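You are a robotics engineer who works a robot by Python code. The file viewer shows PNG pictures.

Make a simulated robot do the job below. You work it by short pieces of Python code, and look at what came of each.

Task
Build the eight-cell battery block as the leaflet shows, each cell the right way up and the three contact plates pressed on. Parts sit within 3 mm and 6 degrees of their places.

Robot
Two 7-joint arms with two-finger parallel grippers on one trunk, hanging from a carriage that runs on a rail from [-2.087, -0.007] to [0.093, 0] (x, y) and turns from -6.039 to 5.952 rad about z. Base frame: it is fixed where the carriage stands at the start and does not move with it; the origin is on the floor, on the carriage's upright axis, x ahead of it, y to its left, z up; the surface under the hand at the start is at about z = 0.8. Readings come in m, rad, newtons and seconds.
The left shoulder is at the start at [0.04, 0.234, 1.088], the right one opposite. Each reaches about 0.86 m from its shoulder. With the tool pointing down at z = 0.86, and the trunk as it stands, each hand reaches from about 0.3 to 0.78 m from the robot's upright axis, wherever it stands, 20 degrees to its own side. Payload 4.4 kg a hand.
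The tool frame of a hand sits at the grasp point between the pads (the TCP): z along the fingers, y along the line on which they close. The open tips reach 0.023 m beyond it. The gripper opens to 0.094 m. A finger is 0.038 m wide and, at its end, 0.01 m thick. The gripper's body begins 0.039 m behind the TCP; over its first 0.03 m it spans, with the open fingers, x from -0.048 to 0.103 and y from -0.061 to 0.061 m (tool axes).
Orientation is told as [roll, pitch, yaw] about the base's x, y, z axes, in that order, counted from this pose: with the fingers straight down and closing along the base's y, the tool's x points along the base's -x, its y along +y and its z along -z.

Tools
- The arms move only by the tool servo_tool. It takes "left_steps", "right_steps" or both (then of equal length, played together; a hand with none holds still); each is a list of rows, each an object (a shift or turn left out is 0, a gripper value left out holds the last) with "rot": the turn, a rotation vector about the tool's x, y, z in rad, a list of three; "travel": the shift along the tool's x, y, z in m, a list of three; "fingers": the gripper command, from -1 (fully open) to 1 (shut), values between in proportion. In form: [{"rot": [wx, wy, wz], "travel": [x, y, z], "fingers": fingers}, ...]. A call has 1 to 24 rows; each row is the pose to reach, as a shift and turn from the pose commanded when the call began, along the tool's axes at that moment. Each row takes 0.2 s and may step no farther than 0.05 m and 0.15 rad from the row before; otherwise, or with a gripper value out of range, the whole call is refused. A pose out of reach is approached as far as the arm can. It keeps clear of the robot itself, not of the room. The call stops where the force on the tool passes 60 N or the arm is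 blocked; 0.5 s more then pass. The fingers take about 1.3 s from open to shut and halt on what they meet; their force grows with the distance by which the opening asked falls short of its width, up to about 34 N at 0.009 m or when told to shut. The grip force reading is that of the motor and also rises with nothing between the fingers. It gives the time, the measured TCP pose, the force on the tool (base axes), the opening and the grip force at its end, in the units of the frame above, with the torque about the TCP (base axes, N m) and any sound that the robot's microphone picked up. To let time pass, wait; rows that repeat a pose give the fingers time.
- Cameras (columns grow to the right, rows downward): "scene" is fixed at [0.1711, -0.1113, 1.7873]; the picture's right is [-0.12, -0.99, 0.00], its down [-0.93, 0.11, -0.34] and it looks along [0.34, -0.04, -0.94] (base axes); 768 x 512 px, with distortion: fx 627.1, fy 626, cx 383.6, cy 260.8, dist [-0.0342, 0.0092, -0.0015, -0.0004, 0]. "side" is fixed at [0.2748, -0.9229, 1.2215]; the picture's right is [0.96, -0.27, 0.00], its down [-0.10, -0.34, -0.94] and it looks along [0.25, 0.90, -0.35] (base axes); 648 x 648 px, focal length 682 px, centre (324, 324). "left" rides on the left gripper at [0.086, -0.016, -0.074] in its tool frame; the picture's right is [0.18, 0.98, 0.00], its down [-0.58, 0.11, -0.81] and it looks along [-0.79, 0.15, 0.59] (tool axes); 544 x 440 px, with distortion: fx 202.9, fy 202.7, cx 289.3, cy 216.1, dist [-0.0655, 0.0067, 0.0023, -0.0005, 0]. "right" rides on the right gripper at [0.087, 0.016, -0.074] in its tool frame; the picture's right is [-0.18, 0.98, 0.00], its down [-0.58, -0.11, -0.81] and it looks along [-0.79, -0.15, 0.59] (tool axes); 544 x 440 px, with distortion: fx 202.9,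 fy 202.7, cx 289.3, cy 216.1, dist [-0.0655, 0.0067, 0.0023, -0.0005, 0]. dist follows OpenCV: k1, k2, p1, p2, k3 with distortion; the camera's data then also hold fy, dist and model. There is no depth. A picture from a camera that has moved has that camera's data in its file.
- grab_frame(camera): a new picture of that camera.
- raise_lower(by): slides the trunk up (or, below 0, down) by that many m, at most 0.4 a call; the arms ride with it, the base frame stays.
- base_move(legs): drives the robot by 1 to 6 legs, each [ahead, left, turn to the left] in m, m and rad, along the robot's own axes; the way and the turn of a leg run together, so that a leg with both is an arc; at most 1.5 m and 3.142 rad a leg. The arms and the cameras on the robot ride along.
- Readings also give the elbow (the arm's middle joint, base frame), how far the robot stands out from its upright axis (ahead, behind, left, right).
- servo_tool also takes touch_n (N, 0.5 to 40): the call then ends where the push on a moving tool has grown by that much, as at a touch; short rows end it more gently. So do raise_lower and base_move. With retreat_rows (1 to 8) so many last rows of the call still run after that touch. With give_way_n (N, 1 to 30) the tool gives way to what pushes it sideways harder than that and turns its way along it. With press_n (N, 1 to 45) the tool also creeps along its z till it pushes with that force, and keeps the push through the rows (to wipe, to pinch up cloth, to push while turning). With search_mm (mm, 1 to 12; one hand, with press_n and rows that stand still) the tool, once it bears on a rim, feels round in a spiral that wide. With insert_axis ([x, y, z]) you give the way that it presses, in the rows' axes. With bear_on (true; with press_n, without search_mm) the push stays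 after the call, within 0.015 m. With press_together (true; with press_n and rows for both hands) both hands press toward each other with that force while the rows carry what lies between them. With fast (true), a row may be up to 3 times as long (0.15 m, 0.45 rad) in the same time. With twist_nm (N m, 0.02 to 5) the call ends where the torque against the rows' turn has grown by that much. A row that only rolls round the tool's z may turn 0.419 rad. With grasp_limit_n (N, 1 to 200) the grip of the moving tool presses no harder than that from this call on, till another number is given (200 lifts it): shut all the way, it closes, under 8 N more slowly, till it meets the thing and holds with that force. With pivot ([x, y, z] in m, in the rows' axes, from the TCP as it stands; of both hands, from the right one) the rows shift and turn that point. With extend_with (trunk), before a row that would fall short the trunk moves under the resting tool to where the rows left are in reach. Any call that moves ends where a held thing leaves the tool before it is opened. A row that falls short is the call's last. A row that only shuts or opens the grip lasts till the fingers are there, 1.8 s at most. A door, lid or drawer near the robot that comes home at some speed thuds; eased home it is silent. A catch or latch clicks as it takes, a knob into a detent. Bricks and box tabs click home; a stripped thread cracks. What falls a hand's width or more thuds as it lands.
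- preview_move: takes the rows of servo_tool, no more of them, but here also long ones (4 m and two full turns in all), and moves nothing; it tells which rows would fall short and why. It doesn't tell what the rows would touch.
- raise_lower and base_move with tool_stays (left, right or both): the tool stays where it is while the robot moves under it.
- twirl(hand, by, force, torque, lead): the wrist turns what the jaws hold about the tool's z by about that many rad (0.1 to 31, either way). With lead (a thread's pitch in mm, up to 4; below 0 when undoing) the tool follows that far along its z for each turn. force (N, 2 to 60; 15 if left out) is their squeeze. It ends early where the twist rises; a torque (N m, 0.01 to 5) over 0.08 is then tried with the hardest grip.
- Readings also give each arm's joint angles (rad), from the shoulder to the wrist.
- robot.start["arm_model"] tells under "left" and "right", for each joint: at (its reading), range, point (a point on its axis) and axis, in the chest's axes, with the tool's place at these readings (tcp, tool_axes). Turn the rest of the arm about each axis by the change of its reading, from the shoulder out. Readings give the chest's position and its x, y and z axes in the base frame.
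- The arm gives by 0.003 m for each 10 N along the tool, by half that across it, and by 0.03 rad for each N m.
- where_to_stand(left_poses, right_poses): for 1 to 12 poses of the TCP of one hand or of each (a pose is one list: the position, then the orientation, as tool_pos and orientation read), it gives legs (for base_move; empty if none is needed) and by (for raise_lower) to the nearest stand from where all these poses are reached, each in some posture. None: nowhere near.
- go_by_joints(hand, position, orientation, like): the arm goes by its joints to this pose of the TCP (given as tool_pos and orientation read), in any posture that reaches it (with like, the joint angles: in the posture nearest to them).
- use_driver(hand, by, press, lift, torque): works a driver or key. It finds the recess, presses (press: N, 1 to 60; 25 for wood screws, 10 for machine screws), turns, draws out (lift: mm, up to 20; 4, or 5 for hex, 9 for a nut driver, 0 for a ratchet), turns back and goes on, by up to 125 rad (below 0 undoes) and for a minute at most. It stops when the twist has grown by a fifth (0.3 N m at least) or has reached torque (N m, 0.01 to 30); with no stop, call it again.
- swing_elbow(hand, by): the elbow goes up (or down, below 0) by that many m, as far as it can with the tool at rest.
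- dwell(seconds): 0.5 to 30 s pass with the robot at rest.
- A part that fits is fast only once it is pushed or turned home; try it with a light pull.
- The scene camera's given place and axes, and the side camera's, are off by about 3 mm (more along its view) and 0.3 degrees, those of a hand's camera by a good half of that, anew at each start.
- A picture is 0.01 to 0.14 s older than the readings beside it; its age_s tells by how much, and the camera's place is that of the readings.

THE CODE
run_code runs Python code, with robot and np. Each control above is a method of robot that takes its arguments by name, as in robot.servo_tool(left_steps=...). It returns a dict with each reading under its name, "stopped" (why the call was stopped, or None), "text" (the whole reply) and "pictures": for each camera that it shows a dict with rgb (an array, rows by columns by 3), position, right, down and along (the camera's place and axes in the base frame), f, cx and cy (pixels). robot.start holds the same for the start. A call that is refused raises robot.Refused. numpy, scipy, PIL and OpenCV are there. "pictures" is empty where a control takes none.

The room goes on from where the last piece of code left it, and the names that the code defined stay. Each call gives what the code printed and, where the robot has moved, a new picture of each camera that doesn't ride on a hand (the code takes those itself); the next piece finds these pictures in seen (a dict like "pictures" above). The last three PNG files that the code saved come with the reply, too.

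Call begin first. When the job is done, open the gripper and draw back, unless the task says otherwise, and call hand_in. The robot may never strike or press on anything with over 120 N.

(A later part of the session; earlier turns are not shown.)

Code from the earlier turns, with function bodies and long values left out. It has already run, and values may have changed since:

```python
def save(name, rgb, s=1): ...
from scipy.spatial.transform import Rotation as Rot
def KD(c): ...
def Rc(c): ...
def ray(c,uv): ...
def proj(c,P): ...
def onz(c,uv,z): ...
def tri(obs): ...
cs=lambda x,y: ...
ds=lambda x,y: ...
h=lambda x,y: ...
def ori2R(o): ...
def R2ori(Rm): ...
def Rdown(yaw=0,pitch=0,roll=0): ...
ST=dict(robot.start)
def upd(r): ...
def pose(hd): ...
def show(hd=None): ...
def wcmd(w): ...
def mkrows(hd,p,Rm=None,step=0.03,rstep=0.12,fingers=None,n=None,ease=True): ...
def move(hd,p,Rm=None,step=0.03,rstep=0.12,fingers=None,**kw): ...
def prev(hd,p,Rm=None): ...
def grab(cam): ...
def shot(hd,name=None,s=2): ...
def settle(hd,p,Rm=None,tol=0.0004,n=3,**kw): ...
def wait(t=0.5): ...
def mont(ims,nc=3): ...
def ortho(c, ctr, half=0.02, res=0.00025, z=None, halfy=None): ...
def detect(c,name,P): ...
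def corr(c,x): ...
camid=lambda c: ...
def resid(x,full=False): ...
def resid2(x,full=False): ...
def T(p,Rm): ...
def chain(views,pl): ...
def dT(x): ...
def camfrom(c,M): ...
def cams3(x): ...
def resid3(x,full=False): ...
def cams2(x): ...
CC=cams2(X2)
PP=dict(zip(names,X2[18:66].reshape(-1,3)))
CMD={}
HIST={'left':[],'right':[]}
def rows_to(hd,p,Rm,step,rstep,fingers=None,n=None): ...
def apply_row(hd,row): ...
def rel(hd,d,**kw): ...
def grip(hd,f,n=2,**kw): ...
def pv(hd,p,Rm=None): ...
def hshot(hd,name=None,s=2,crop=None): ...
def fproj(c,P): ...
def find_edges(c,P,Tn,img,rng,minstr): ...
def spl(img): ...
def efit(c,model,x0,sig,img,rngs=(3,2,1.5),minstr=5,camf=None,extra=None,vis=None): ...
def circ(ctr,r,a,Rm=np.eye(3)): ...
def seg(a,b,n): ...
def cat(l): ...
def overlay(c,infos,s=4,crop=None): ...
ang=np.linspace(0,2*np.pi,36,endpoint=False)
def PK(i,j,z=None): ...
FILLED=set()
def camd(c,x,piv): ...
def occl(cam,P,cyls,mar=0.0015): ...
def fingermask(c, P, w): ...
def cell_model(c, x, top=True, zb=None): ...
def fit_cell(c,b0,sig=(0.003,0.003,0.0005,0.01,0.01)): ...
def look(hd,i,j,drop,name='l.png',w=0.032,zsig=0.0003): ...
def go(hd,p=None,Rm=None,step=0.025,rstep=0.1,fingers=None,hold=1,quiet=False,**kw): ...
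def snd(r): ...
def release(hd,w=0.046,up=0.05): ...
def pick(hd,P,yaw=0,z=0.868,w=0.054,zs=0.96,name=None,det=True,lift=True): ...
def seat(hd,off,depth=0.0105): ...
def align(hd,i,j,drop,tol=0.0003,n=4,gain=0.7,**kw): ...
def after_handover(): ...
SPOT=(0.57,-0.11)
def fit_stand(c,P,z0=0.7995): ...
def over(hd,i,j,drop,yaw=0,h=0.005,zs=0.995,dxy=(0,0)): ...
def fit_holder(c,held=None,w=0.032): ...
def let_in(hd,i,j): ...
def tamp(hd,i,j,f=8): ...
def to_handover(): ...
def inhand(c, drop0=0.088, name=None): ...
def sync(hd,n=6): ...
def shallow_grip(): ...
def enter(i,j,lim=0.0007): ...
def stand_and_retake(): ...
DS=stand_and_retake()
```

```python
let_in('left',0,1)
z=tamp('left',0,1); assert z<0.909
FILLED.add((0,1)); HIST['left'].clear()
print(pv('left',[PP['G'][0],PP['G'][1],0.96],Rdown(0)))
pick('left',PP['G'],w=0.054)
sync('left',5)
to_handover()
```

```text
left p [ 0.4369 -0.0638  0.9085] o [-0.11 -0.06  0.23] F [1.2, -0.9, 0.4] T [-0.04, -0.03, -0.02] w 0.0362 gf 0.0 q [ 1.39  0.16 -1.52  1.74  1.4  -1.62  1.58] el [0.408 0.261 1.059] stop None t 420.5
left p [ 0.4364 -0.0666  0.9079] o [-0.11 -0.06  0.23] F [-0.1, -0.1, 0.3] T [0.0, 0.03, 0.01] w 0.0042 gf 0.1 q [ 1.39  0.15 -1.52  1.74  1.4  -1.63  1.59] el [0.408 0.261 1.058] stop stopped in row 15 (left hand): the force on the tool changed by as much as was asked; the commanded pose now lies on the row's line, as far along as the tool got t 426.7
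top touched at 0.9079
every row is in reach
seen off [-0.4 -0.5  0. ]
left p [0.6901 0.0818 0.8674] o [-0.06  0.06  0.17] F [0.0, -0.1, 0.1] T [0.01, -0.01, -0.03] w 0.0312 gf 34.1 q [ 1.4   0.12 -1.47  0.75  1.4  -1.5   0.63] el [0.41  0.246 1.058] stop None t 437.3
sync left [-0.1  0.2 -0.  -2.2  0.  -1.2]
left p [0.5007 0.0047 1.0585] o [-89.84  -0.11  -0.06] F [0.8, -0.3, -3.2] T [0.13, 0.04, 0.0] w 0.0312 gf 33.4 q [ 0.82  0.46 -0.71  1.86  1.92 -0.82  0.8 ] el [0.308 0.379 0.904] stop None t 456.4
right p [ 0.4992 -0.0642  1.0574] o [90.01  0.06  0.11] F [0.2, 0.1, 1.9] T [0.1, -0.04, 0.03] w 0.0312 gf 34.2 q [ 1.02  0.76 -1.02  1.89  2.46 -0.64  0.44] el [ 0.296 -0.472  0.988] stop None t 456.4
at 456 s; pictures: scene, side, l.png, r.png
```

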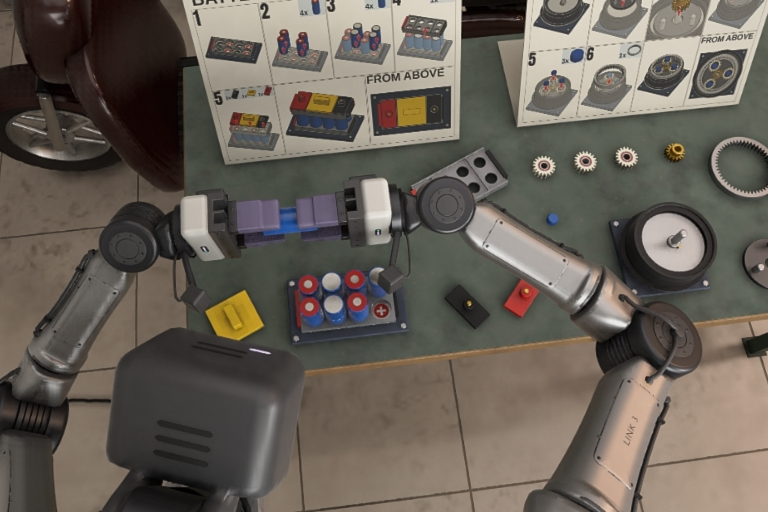

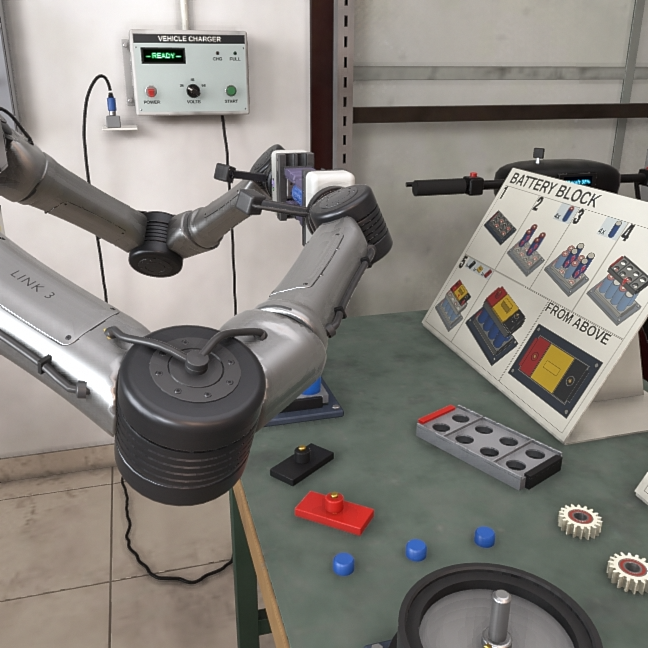

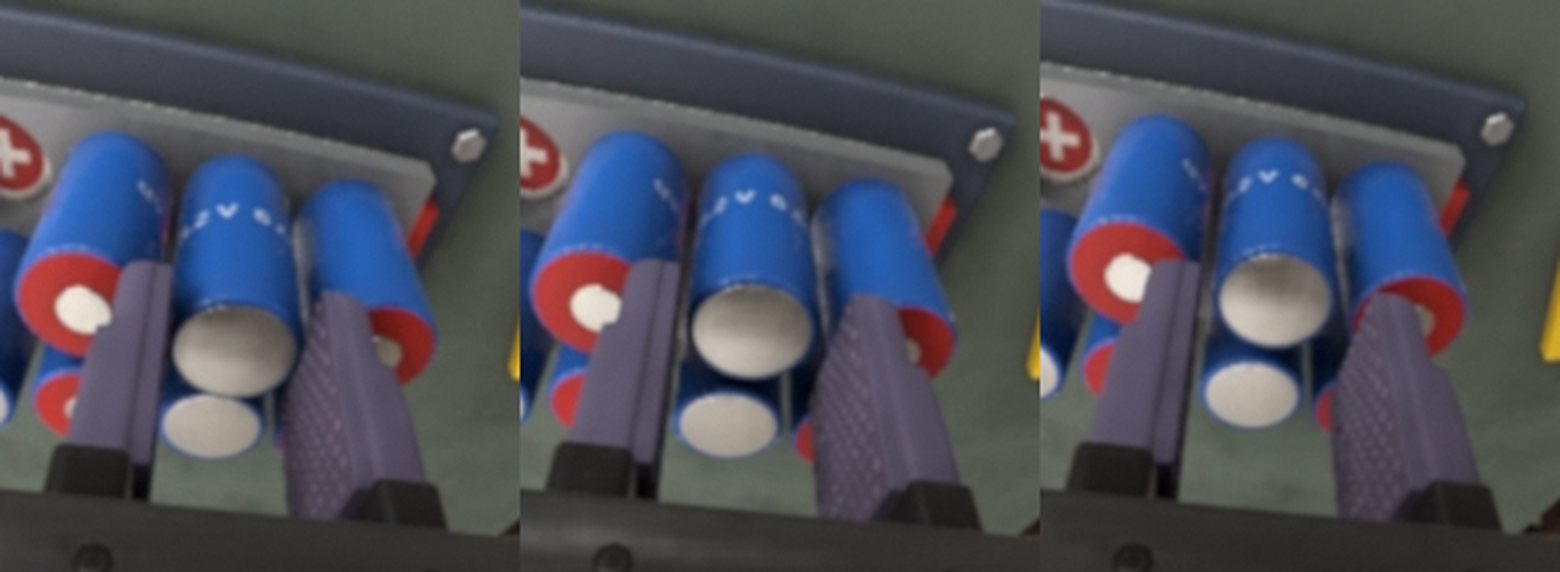

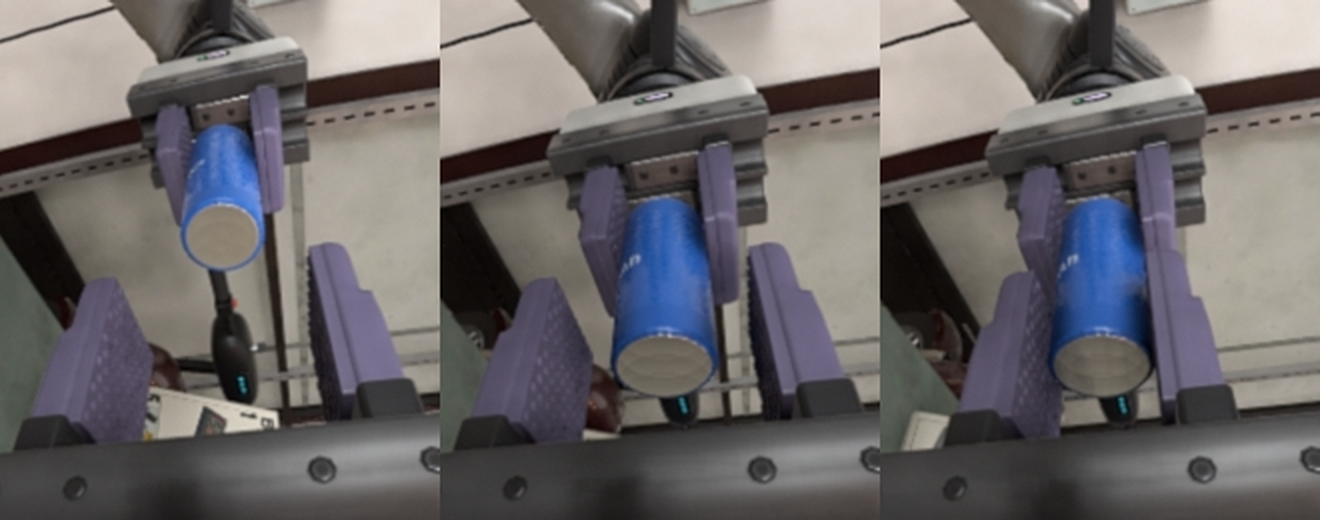

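```python
DS=stand_and_retake(); print(DS)
assert 0.0865<DS<0.0895
over('left',0,3,DS,dxy=(0.0,0.0))
off=align('left',0,3,DS,tol=0.0006,n=2)
```

```text
left p [0.5034 0.0729 1.0588] o [-89.84  -0.11  -0.06] F [0.8, 0.5, -0.1] T [0.03, -0.02, 0.0] w 0.0542 gf 0.0 q [ 0.76  0.57 -0.59  1.87  2.06 -0.92  0.72] el [0.282 0.42  0.905] stop None t 459.2
right p [ 0.4981 -0.0632  1.0576] o [89.9   0.23  0.17] F [0.6, -0.6, -0.3] T [-0.04, 0.02, -0.02] w 0.0312 gf 34.1 q [ 1.03  0.76 -1.03  1.89  2.45 -0.64  0.44] el [ 0.296 -0.477  0.99 ] stop None t 459.2
right p [ 0.5677 -0.1099  0.9778] o [-0.23  0.    0.17] F [-0.3, -0.9, 0.7] T [0.0, 0.0, 0.02] w 0.0312 gf 33.9 q [ 1.71  0.48 -1.73  1.56  1.7  -1.48  1.06] el [ 0.383 -0.379  1.165] stop None t 467.7
STOPPED: stopped in row 9 (right hand): the force on the tool changed by as much as was asked; the 
right p [ 0.5695 -0.1097  0.8701] o [-0.23  0.    0.29] F [-0.2, 0.2, -0.2] T [-0.04, 0.0, -0.02] w 0.0312 gf 34.1 q [ 1.56  0.46 -1.8   1.52  1.57 -1.34  1.06] el [ 0.388 -0.371  1.107] stop stopped in row 9 (right hand): the force on the tool changed by as much as was asked; the commanded pose now lies on the row's line, as far along as the tool got t 472.1
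sync left [-0.6  0.  -0.2  2.   0.7  2. ]
[ 0.5727 -0.1101  0.7995] 0.10587834170754809
in hand [  0.5   0.4 -89.6] 0.17007955294296306
left p [ 0.574  -0.1101  0.8859] o [0.06 0.   0.11] F [0.2, -0.2, 0.3] T [-0.02, 0.03, -0.01] w 0.0312 gf 34.0 q [ 1.4  -0.09 -1.51  1.04  1.39 -1.55  1.12] el [0.405 0.168 1.063] stop None t 492.0
held [  0.5   0.3 -89.6] 0.15901752730861865
0.08849720385785563
holder d [ 1.1 -0.3 -0.1 -0.9 -0.2 -2. ] rms 0.21 n 51 | cell off [0.99 0.08 4.95] tilt [-2.2 -1.6] rms 0.21
holder d [ 0.6 -0.1 -0.5 -0.7  0.  -1.7] rms 0.13 n 49 | cell off [-0.09  0.21  4.56] tilt [-0.4 -1.5] rms 0.16
at 503 s; pictures: scene, side, a.png, l.png
```

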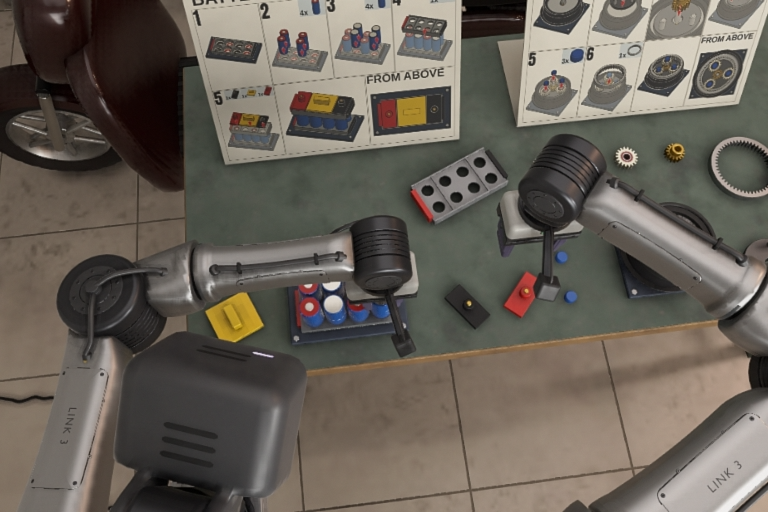

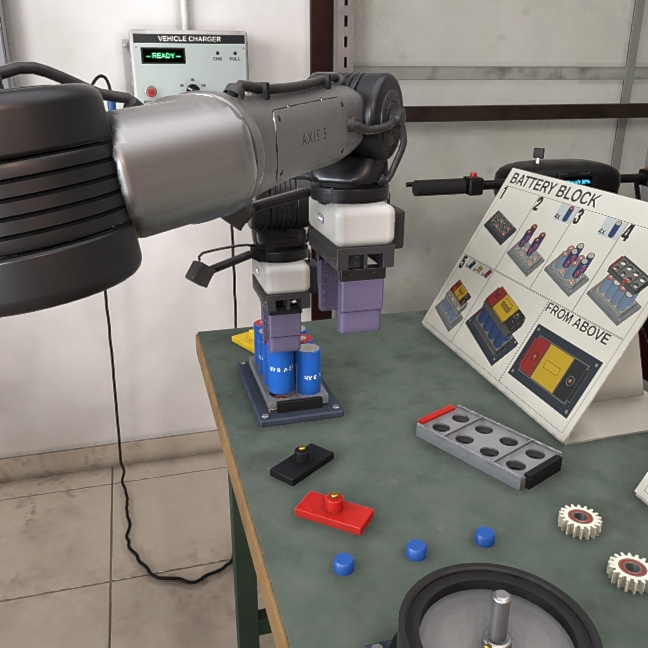

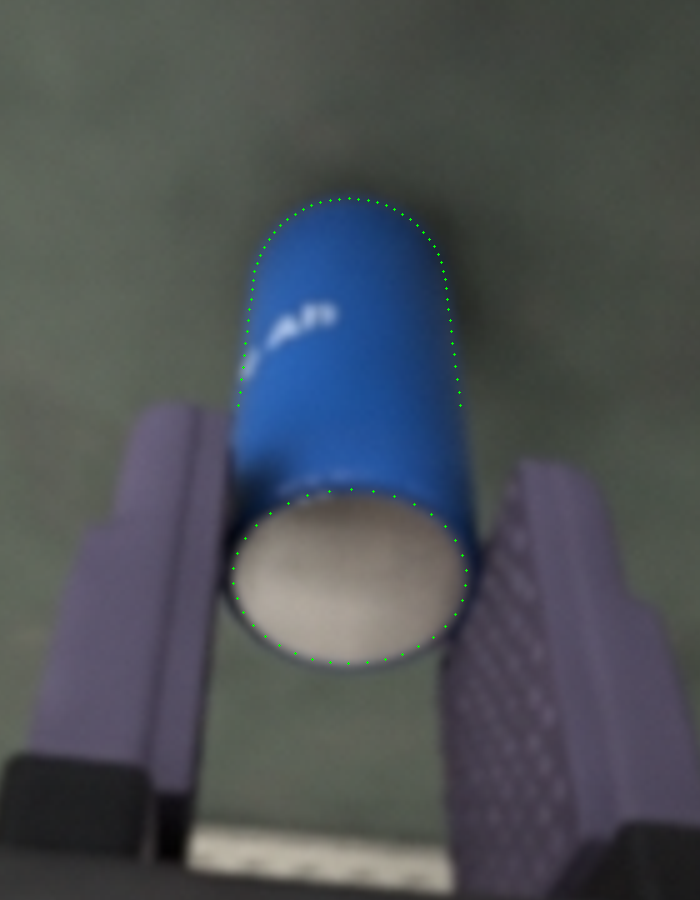

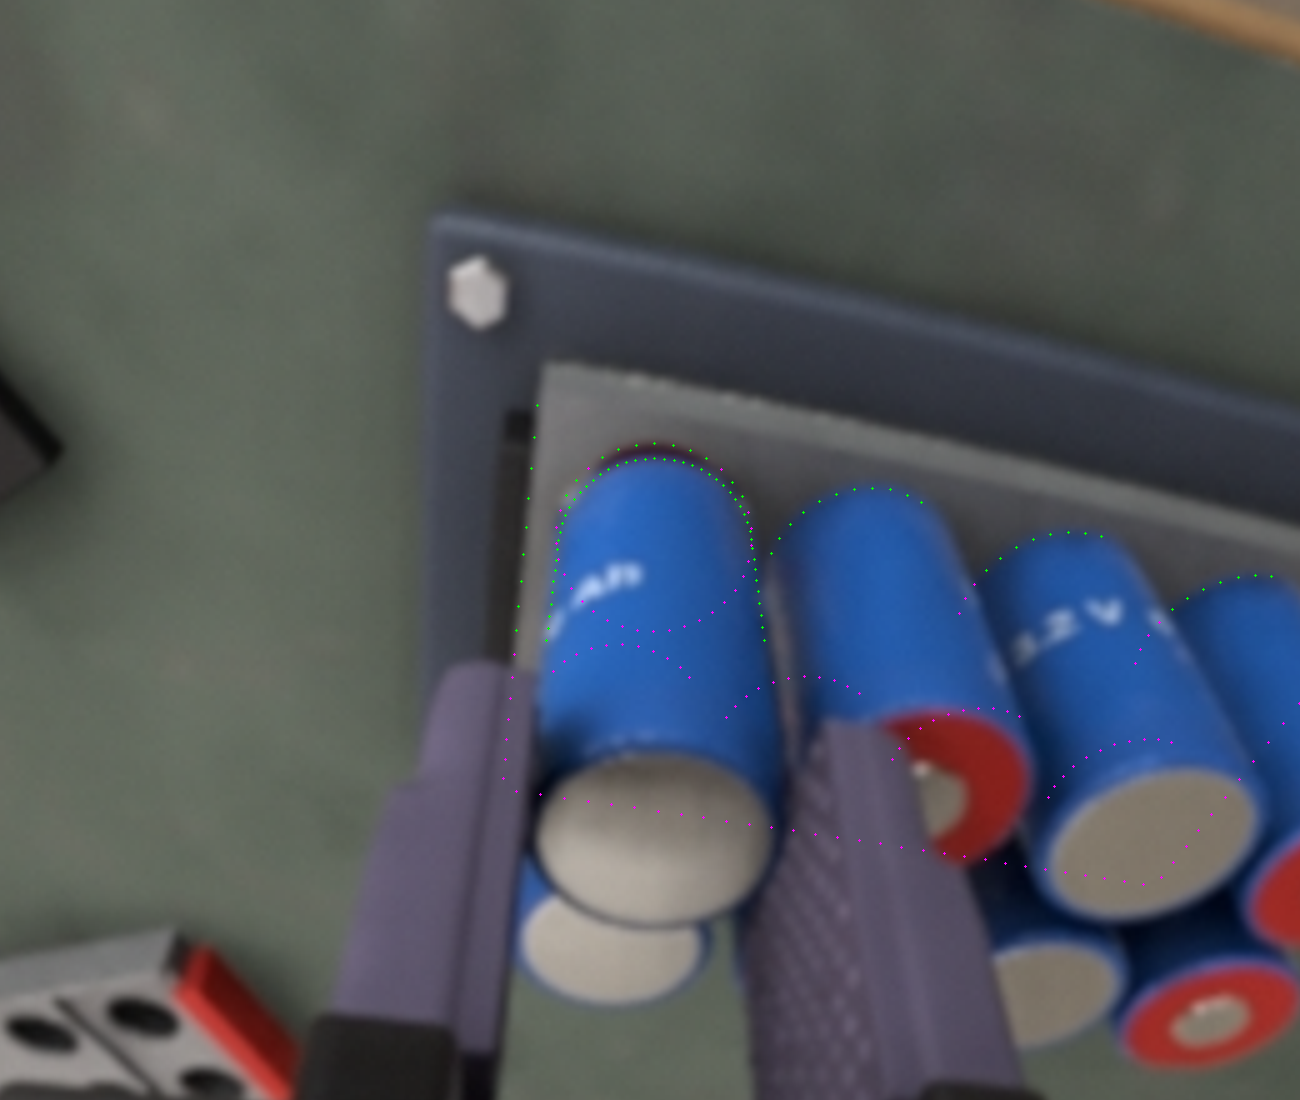

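```python
ok=enter(0,3)
off,x,c=look('left',0,3,DS,'a.png')
if ok and off[2]<-0.0025:
    let_in('left',0,3); z=tamp('left',0,3); FILLED.add((0,3))
    cLtop=hshot('left','b.png',3,(0,260,100,480))
    go('left',[0.47,0.16,1.0],Rdown(0))
```

```text
holder d [ 0.7 -0.1 -0.4 -1.2 -0.3 -0.8] rms 0.11 n 51 | cell off [-0.04  0.24  4.71] tilt [-2.  -1.7] rms 0.17
STOPPED: stopped in row 11 (left hand): the force on the tool changed by as much as was asked; the 
left p [ 0.4352 -0.1369  0.907 ] o [0.11 0.   0.11] F [-0.1, -0.6, -0.4] T [0.05, -0.02, 0.03] w 0.0312 gf 34.0 q [ 1.42 -0.04 -1.53  1.55  1.42 -1.61  1.58] el [0.406 0.188 1.056] stop stopped in row 11 (left hand): the force on the tool changed by as much as was asked; the commanded pose now lies on the row's line, as far along as the tool got t 505.9
in by 4.790816989788782
holder d [1.4 0.1 0.2 0.1 0.2 2.1] rms 0.13 n 37 | cell off [ 1.73  0.33 -4.19] tilt [-2.5 -0.7] rms 0.15
holder d [ 1.3  0.1  0.4 -1.3  0.3  2.5] rms 0.11 n 37 | cell off [ 1.59  0.42 -3.91] tilt [-1.8 -0.6] rms 0.23
left p [ 0.4361 -0.1374  0.9077] o [0.06 0.   0.11] F [-0.4, -0.7, 0.9] T [-0.01, -0.01, 0.0] w 0.0362 gf 0.1 q [ 1.43 -0.04 -1.53  1.55  1.42 -1.62  1.58] el [0.406 0.188 1.056] stop None t 508.0
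left p [ 0.4354 -0.1374  0.9073] o [0.06 0.   0.11] F [0.2, -0.7, 0.5] T [0.03, -0.01, 0.01] w 0.004 gf 0.1 q [ 1.42 -0.04 -1.52  1.55  1.42 -1.62  1.58] el [0.41  0.189 1.056] stop stopped in row 15 (left hand): the force on the tool changed by as much as was asked; the commanded pose now lies on the row's line, as far along as the tool got t 514.6
top touched at 0.9073
at 520 s; pictures: scene, side, a.png, l.png, b.png
```

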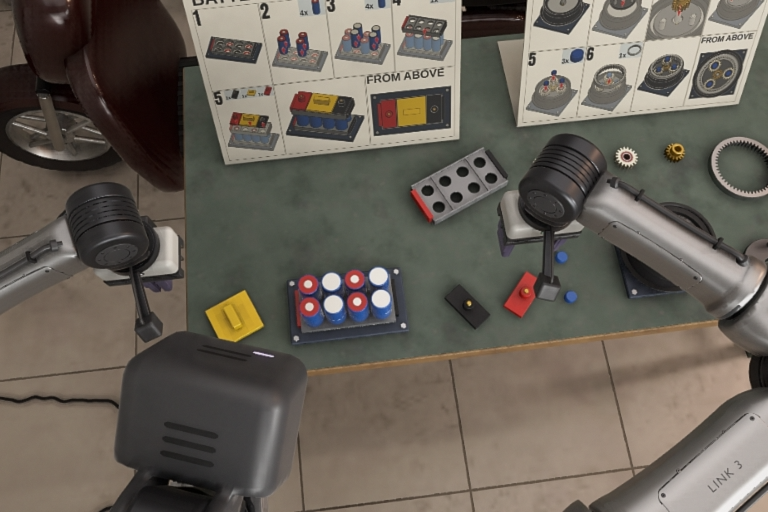

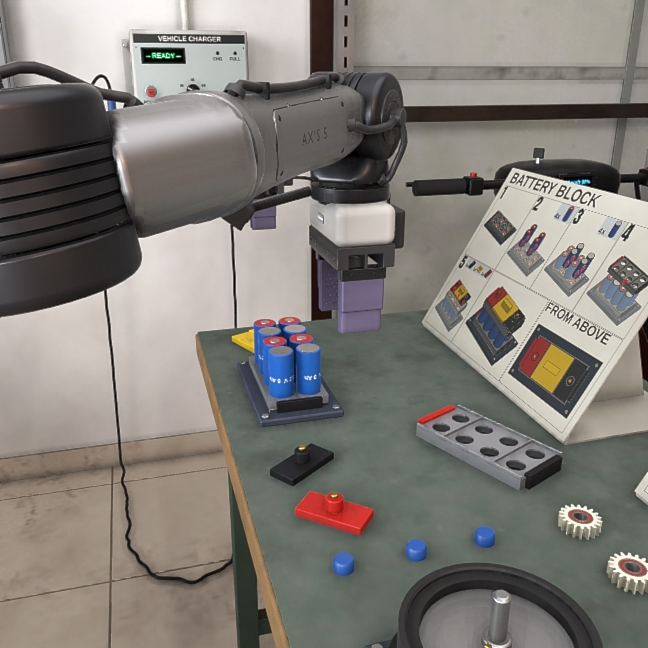

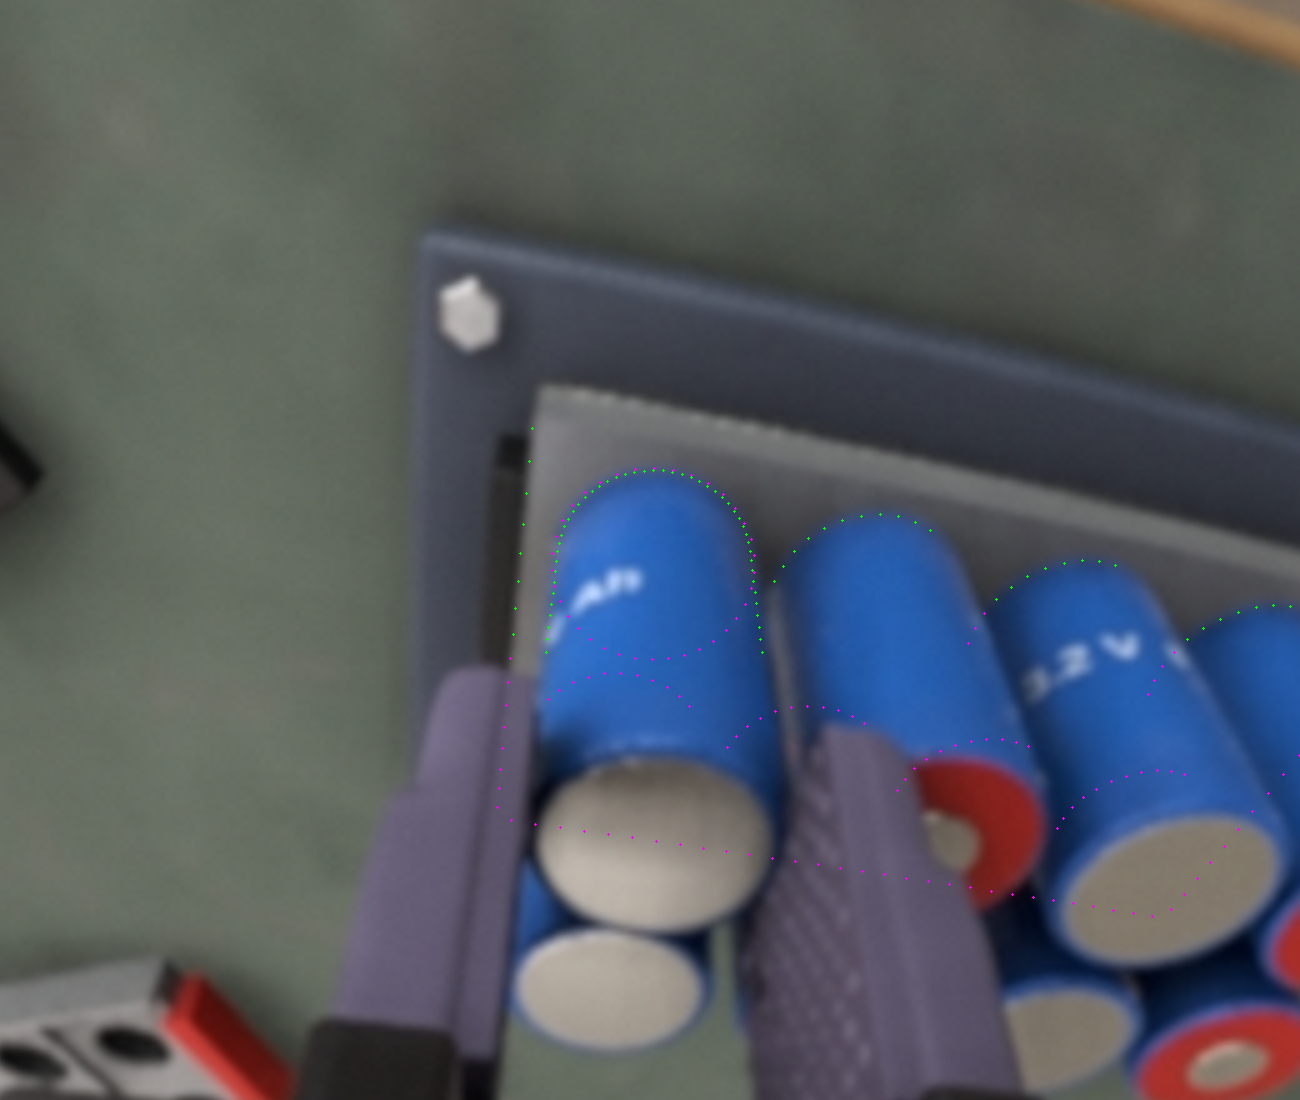

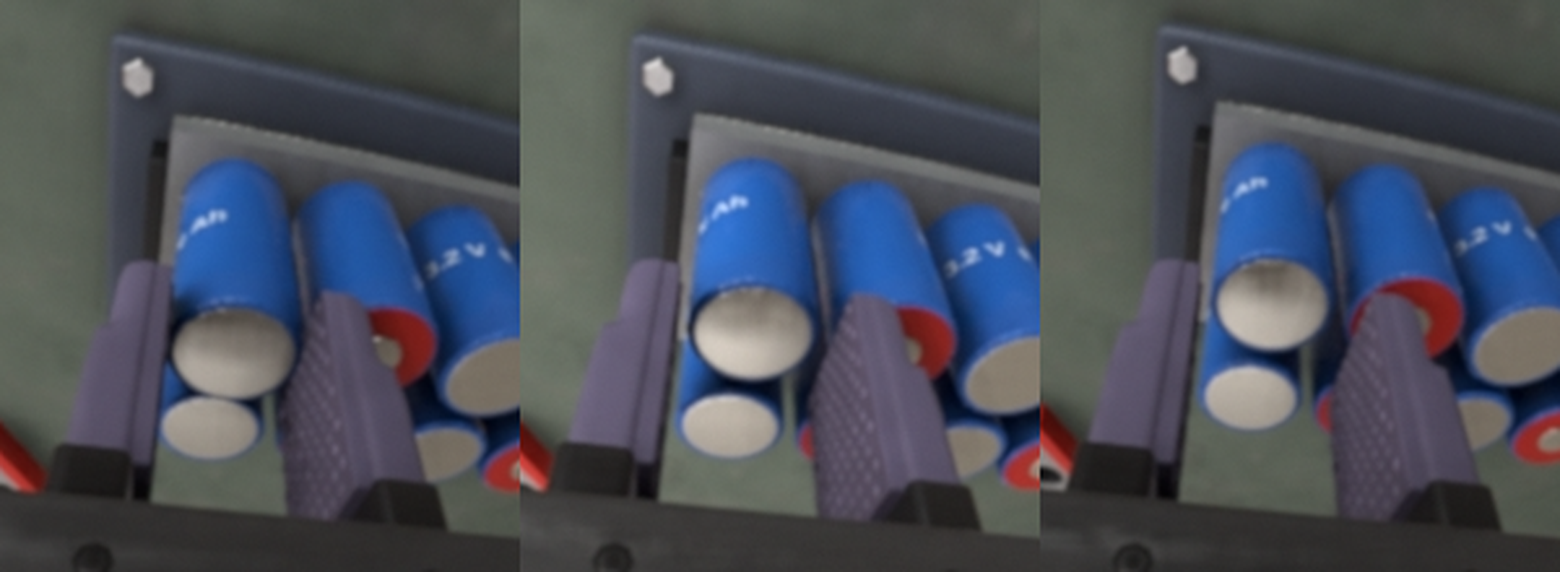

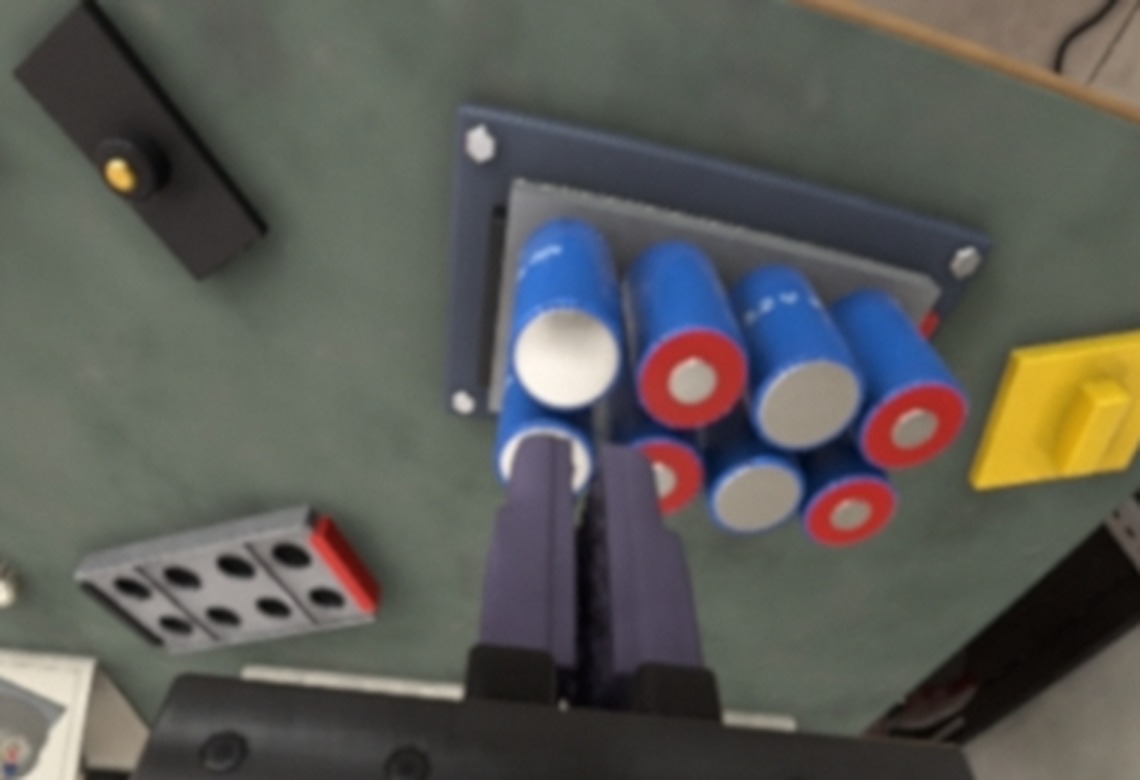

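```python
SC=CC[18]
for uv in [(460,138),(518,126),(226,164)]: print(onz(SC,uv,0.80))
sync('right',5)
CAPC=np.array([0.6448,-0.298]); CAPY=23.6
print(pv('right',[0.60,-0.30,1.0],Rdown(60)))
go('right',[0.58,-0.30,1.0],Rdown(55),fingers=-1); show('right')
print(pv('right',[*CAPC,0.95],Rdown(90+CAPY)))
go('right',[*CAPC,0.95],Rdown(90+CAPY)); wait(); show('right')
cc1=hshot('right','r.png',2)
```

```text
[ 0.7416 -0.317   0.8   ]
[ 0.754  -0.4259  0.8   ]
[0.7388 0.1041 0.8   ]
sync right [-0.9 -0.5 -0.6 -3.2 -0.4  3.8]
every row is in reach
right p [ 0.5792 -0.3001  1.0004] o [ 0.11  0.23 55.  ] F [-0.8, 0.4, 0.4] T [0.0, -0.02, 0.01] w 0.094 gf 0.1 q [ 1.74  0.82 -1.7   1.54  1.69 -1.58 -0.25] el [ 0.313 -0.488  1.154] stop None t 522.5
every row is in reach
right p [ 0.6452 -0.2958  0.9509] o [  0.23   0.06 113.39] F [-0.1, -0.8, 0.2] T [-0.01, 0.01, 0.02] w 0.094 gf 0.1 q [ 1.61  0.67 -1.67  1.23  1.62 -1.52 -1.42] el [ 0.353 -0.44   1.129] stop None t 525.6
at 526 s; pictures: scene, side, r.png
```

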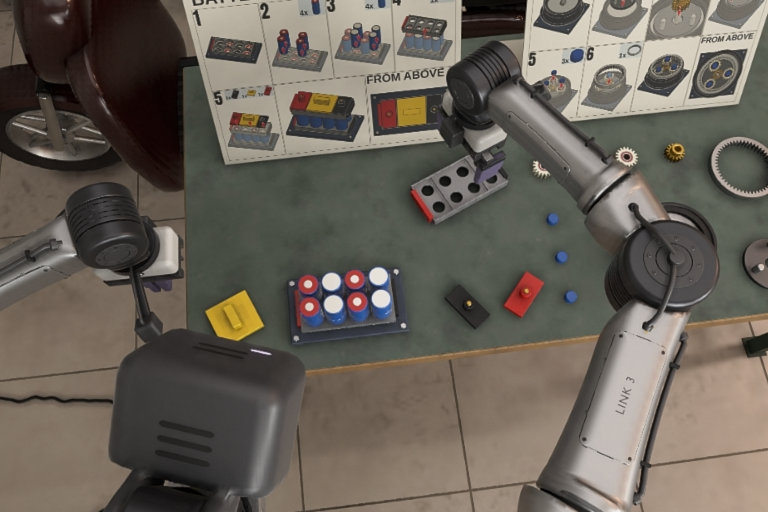

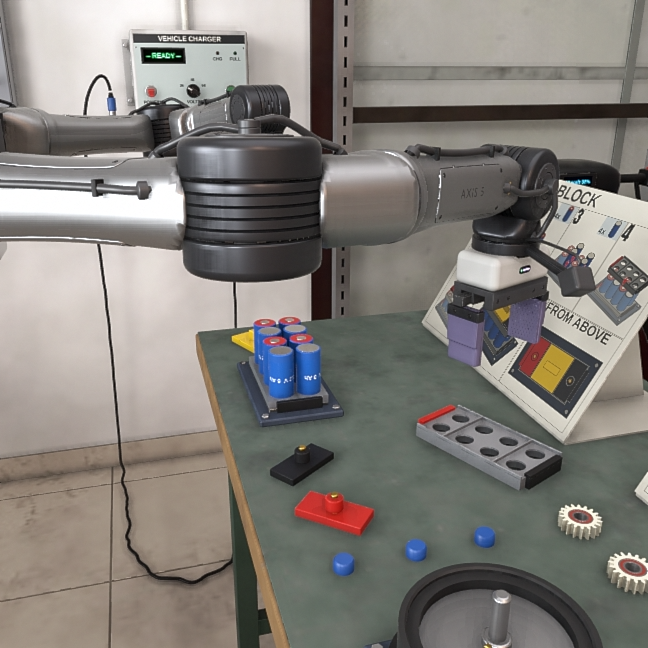

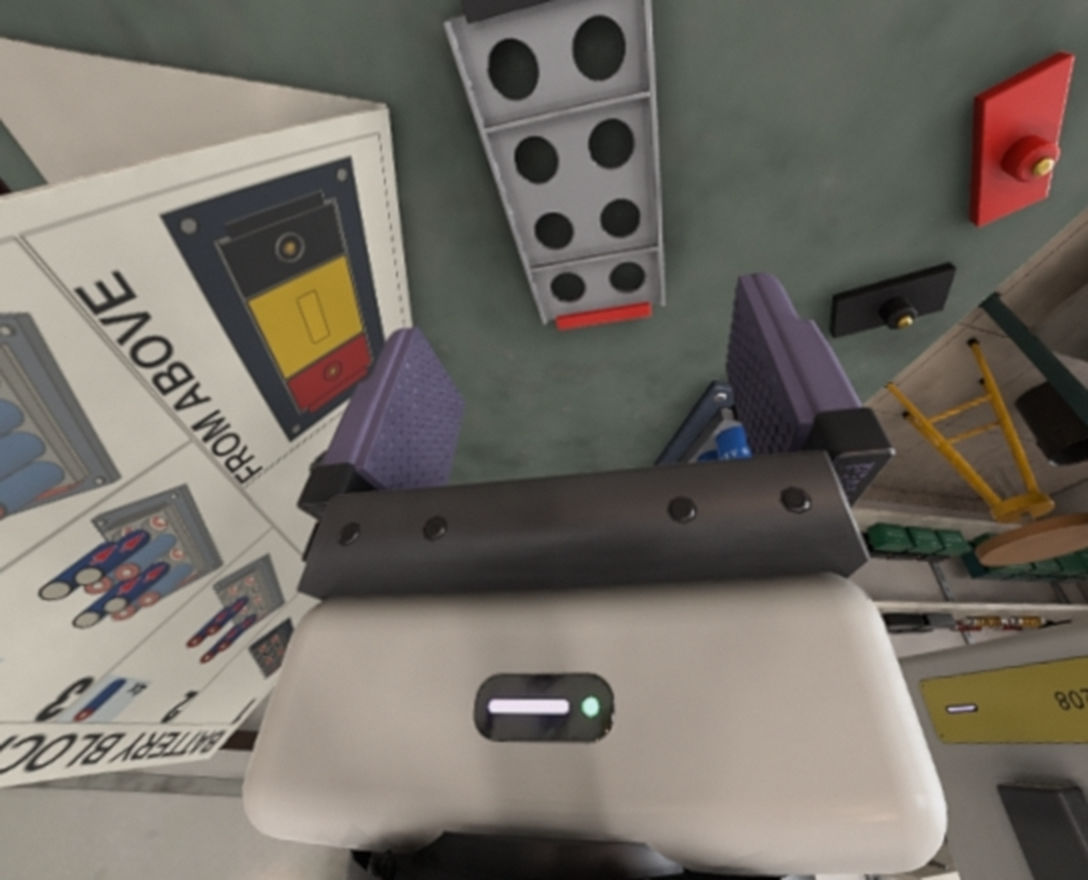

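```python
def Rz(a): return Rot.from_rotvec([0,0,a]).as_matrix()
def cap_model(x,r=None):
    Rm=Rz(x[3])@Rot.from_rotvec([x[4],x[5],0]).as_matrix(); r=x[6] if r is None else r
    return cat([circ(np.array(x[:3])+Rm@[(i-.5)*0.036,(1.5-j)*0.036,0],r,ang,Rm) for i in(0,1) for j in range(4)])
def fit_cap(c,x0,sig=(0.003,0.003,0.003,0.03,0.003,0.003,0.001),w=0.094,rngs=(4,3,2,1.5)):
    return efit(c,cap_model,x0,sig,spl(c['rgb']),rngs=rngs,vis=lambda cam,P:fingermask(c,P,w),minstr=8)
x0=[*CAPC,0.812,np.radians(CAPY),0,0,0.0105]
xcap,inf=fit_cap(cc1,x0); print(xcap,np.degrees(xcap[3]),inf['rms'],inf['n'])
xs,infs=efit(SC,cap_model,xcap,(0.003,0.003,0.0003,0.03,0.001,0.001,0.001),spl(SC['rgb']),rngs=(2,1.5)); print(xs,np.degrees(xs[3]),infs['rms'])
go('right',[xcap[0],xcap[1],0.88],Rdown(90+np.degrees(xcap[3])),step=0.015,touch_n=5); wait(); show('right')
cc2=hshot('right'); xcap2,inf=fit_cap(cc2,xcap); print(xcap2,np.degrees(xcap2[3]),inf['rms'],inf['n'])
save('r.png',overlay(cc2,[inf],3,(0,280,100,460)))
im,G=ortho(cc1,[xcap[0],xcap[1],xcap[2]],0.08,0.0002,halfy=0.1); save('a.png',im)
```

```text
[ 0.6449 -0.2989  0.8106  0.4174 -0.0023 -0.0017  0.0105] 23.91325457622497 0.15692161229622217 288
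[ 0.6454 -0.2986  0.8105  0.4165 -0.002  -0.0015  0.0104] 23.86238006354382 0.08575269215917888
right p [ 0.6442 -0.2967  0.8816] o [  0.29   0.06 113.9 ] F [0.4, -0.6, -0.7] T [-0.02, 0.0, 0.03] w 0.094 gf 0.1 q [ 1.5   0.66 -1.67  1.2   1.57 -1.42 -1.44] el [ 0.355 -0.438  1.095] stop None t 529.4
[ 0.6452 -0.2987  0.8105  0.4144 -0.0022 -0.0023  0.0106] 23.74104968232323 0.209008545457602 288
at 529 s; pictures: scene, side, r.png, a.png
```

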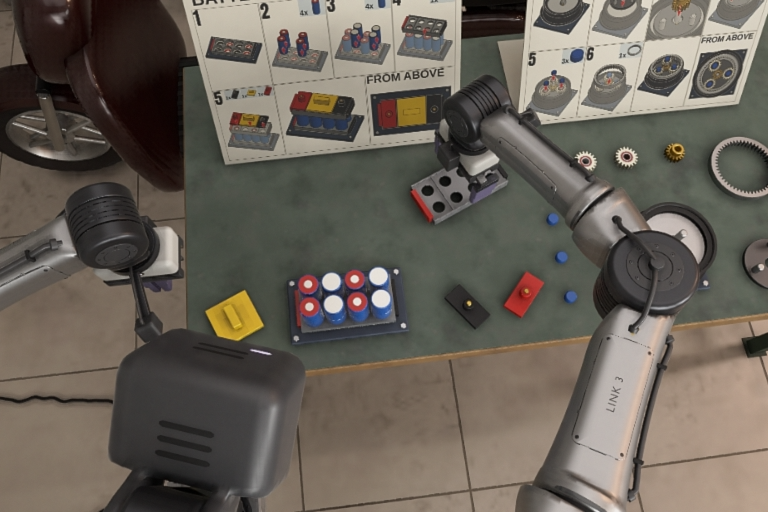

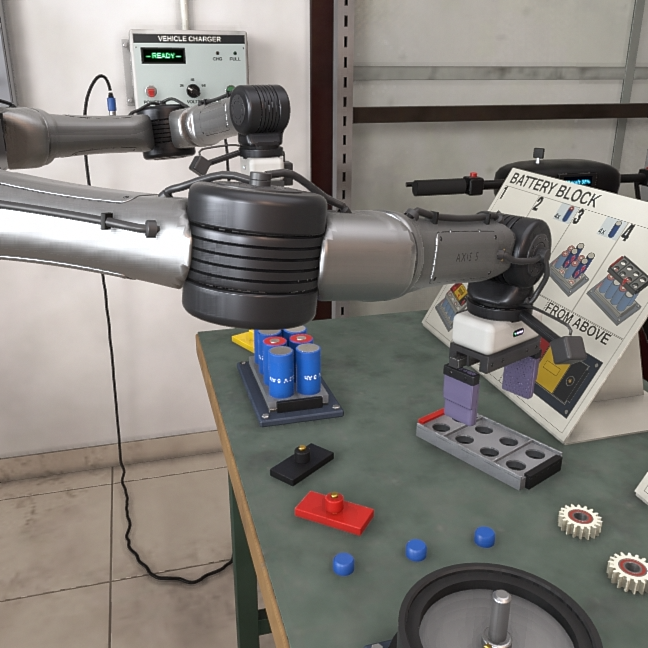

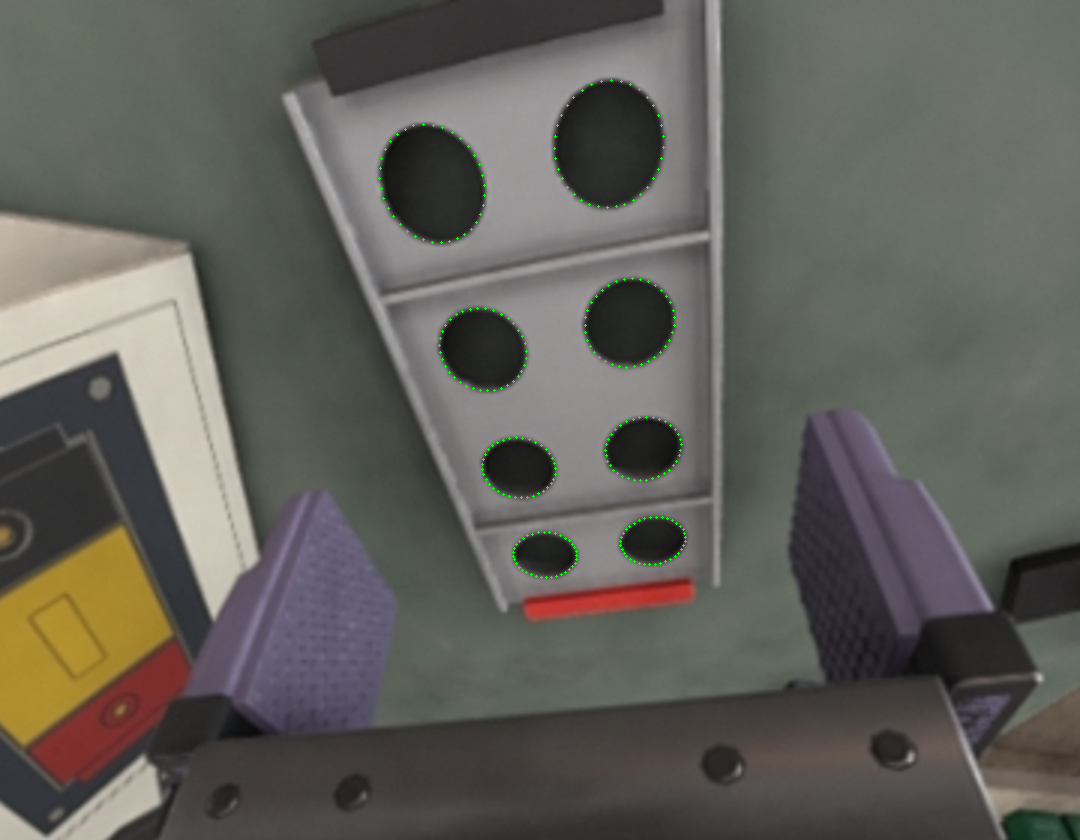

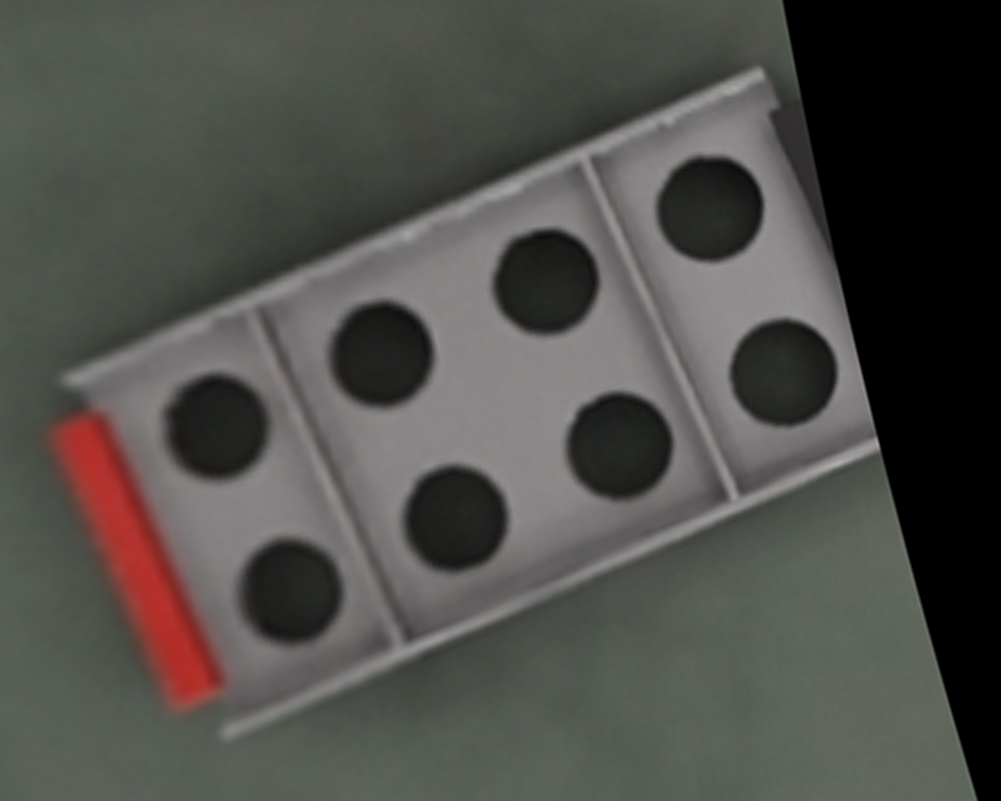

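```python
Rg=Rdown(90+np.degrees(xcap2[3]))
go('right',[xcap2[0],xcap2[1],0.85],Rg,step=0.01,touch_n=4); c0=hshot('right')
r=go('right',[xcap2[0],xcap2[1],0.8255],Rg,step=0.003,touch_n=3); show('right')
c1=hshot('right'); x,inf=fit_cap(c1,xcap2); print(x-np.r_[CMD['right'][0],xcap2[3],0,0,0],inf['rms'])
grip('right',wcmd(0.084),2); grip('right',1,2); show('right')
c2=hshot('right')
rel('right',[0,0,0.03],step=0.006); wait(); show('right')
c3=hshot('right'); x,inf=fit_cap(c3,x+np.array([0,0,0.03,0,0,0,0]),w=0.078); print(x-np.r_[CMD['right'][0],xcap2[3],0,0,0],inf['rms'])
CAPH=np.linalg.inv(T(*CMD['right']))@T(x[:3],Rz(x[3])@Rot.from_rotvec([x[4],x[5],0]).as_matrix()); print(CAPH)
save('r.png',np.hstack([c['rgb'][0:280,130:430] for c in (c1,c3)]),2.5)
```

```text
right p [ 0.646  -0.2981  0.8263] o [  0.29   0.06 113.9 ] F [-0.2, 0.1, -0.7] T [0.02, -0.01, -0.01] w 0.094 gf 0.1 q [ 1.44  0.63 -1.72  1.15  1.57 -1.33 -1.46] el [ 0.36  -0.43   1.068] stop None t 533.2
[-0.0008 -0.0001 -0.0146 -0.003  -0.0003 -0.0058  0.0107] 0.19602852488219136
right p [ 0.6459 -0.2983  0.8264] o [  0.29   0.06 113.9 ] F [-0.1, 0.3, -0.2] T [-0.02, -0.01, 0.0] w 0.0774 gf 33.9 q [ 1.44  0.63 -1.72  1.15  1.57 -1.33 -1.46] el [ 0.357 -0.428  1.068] stop None t 535.4
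right p [ 0.6452 -0.2969  0.8571] o [  0.29   0.06 113.9 ] F [-0.6, -0.8, -0.4] T [0.01, -0.02, -0.01] w 0.0774 gf 33.9 q [ 1.48  0.65 -1.7   1.18  1.57 -1.38 -1.45] el [ 0.356 -0.435  1.083] stop None t 537.3
[-0.0001  0.0002 -0.0147 -0.0038 -0.0006 -0.0062  0.0107] 0.29785150927191745
[[ 0.0038 -1.     -0.0006 -0.0003]
 [-1.     -0.0038  0.0062  0.    ]
 [-0.0062  0.0006 -1.      0.0147]
 [ 0.      0.      0.      1.    ]]
at 537 s; pictures: scene, side, r.png
```

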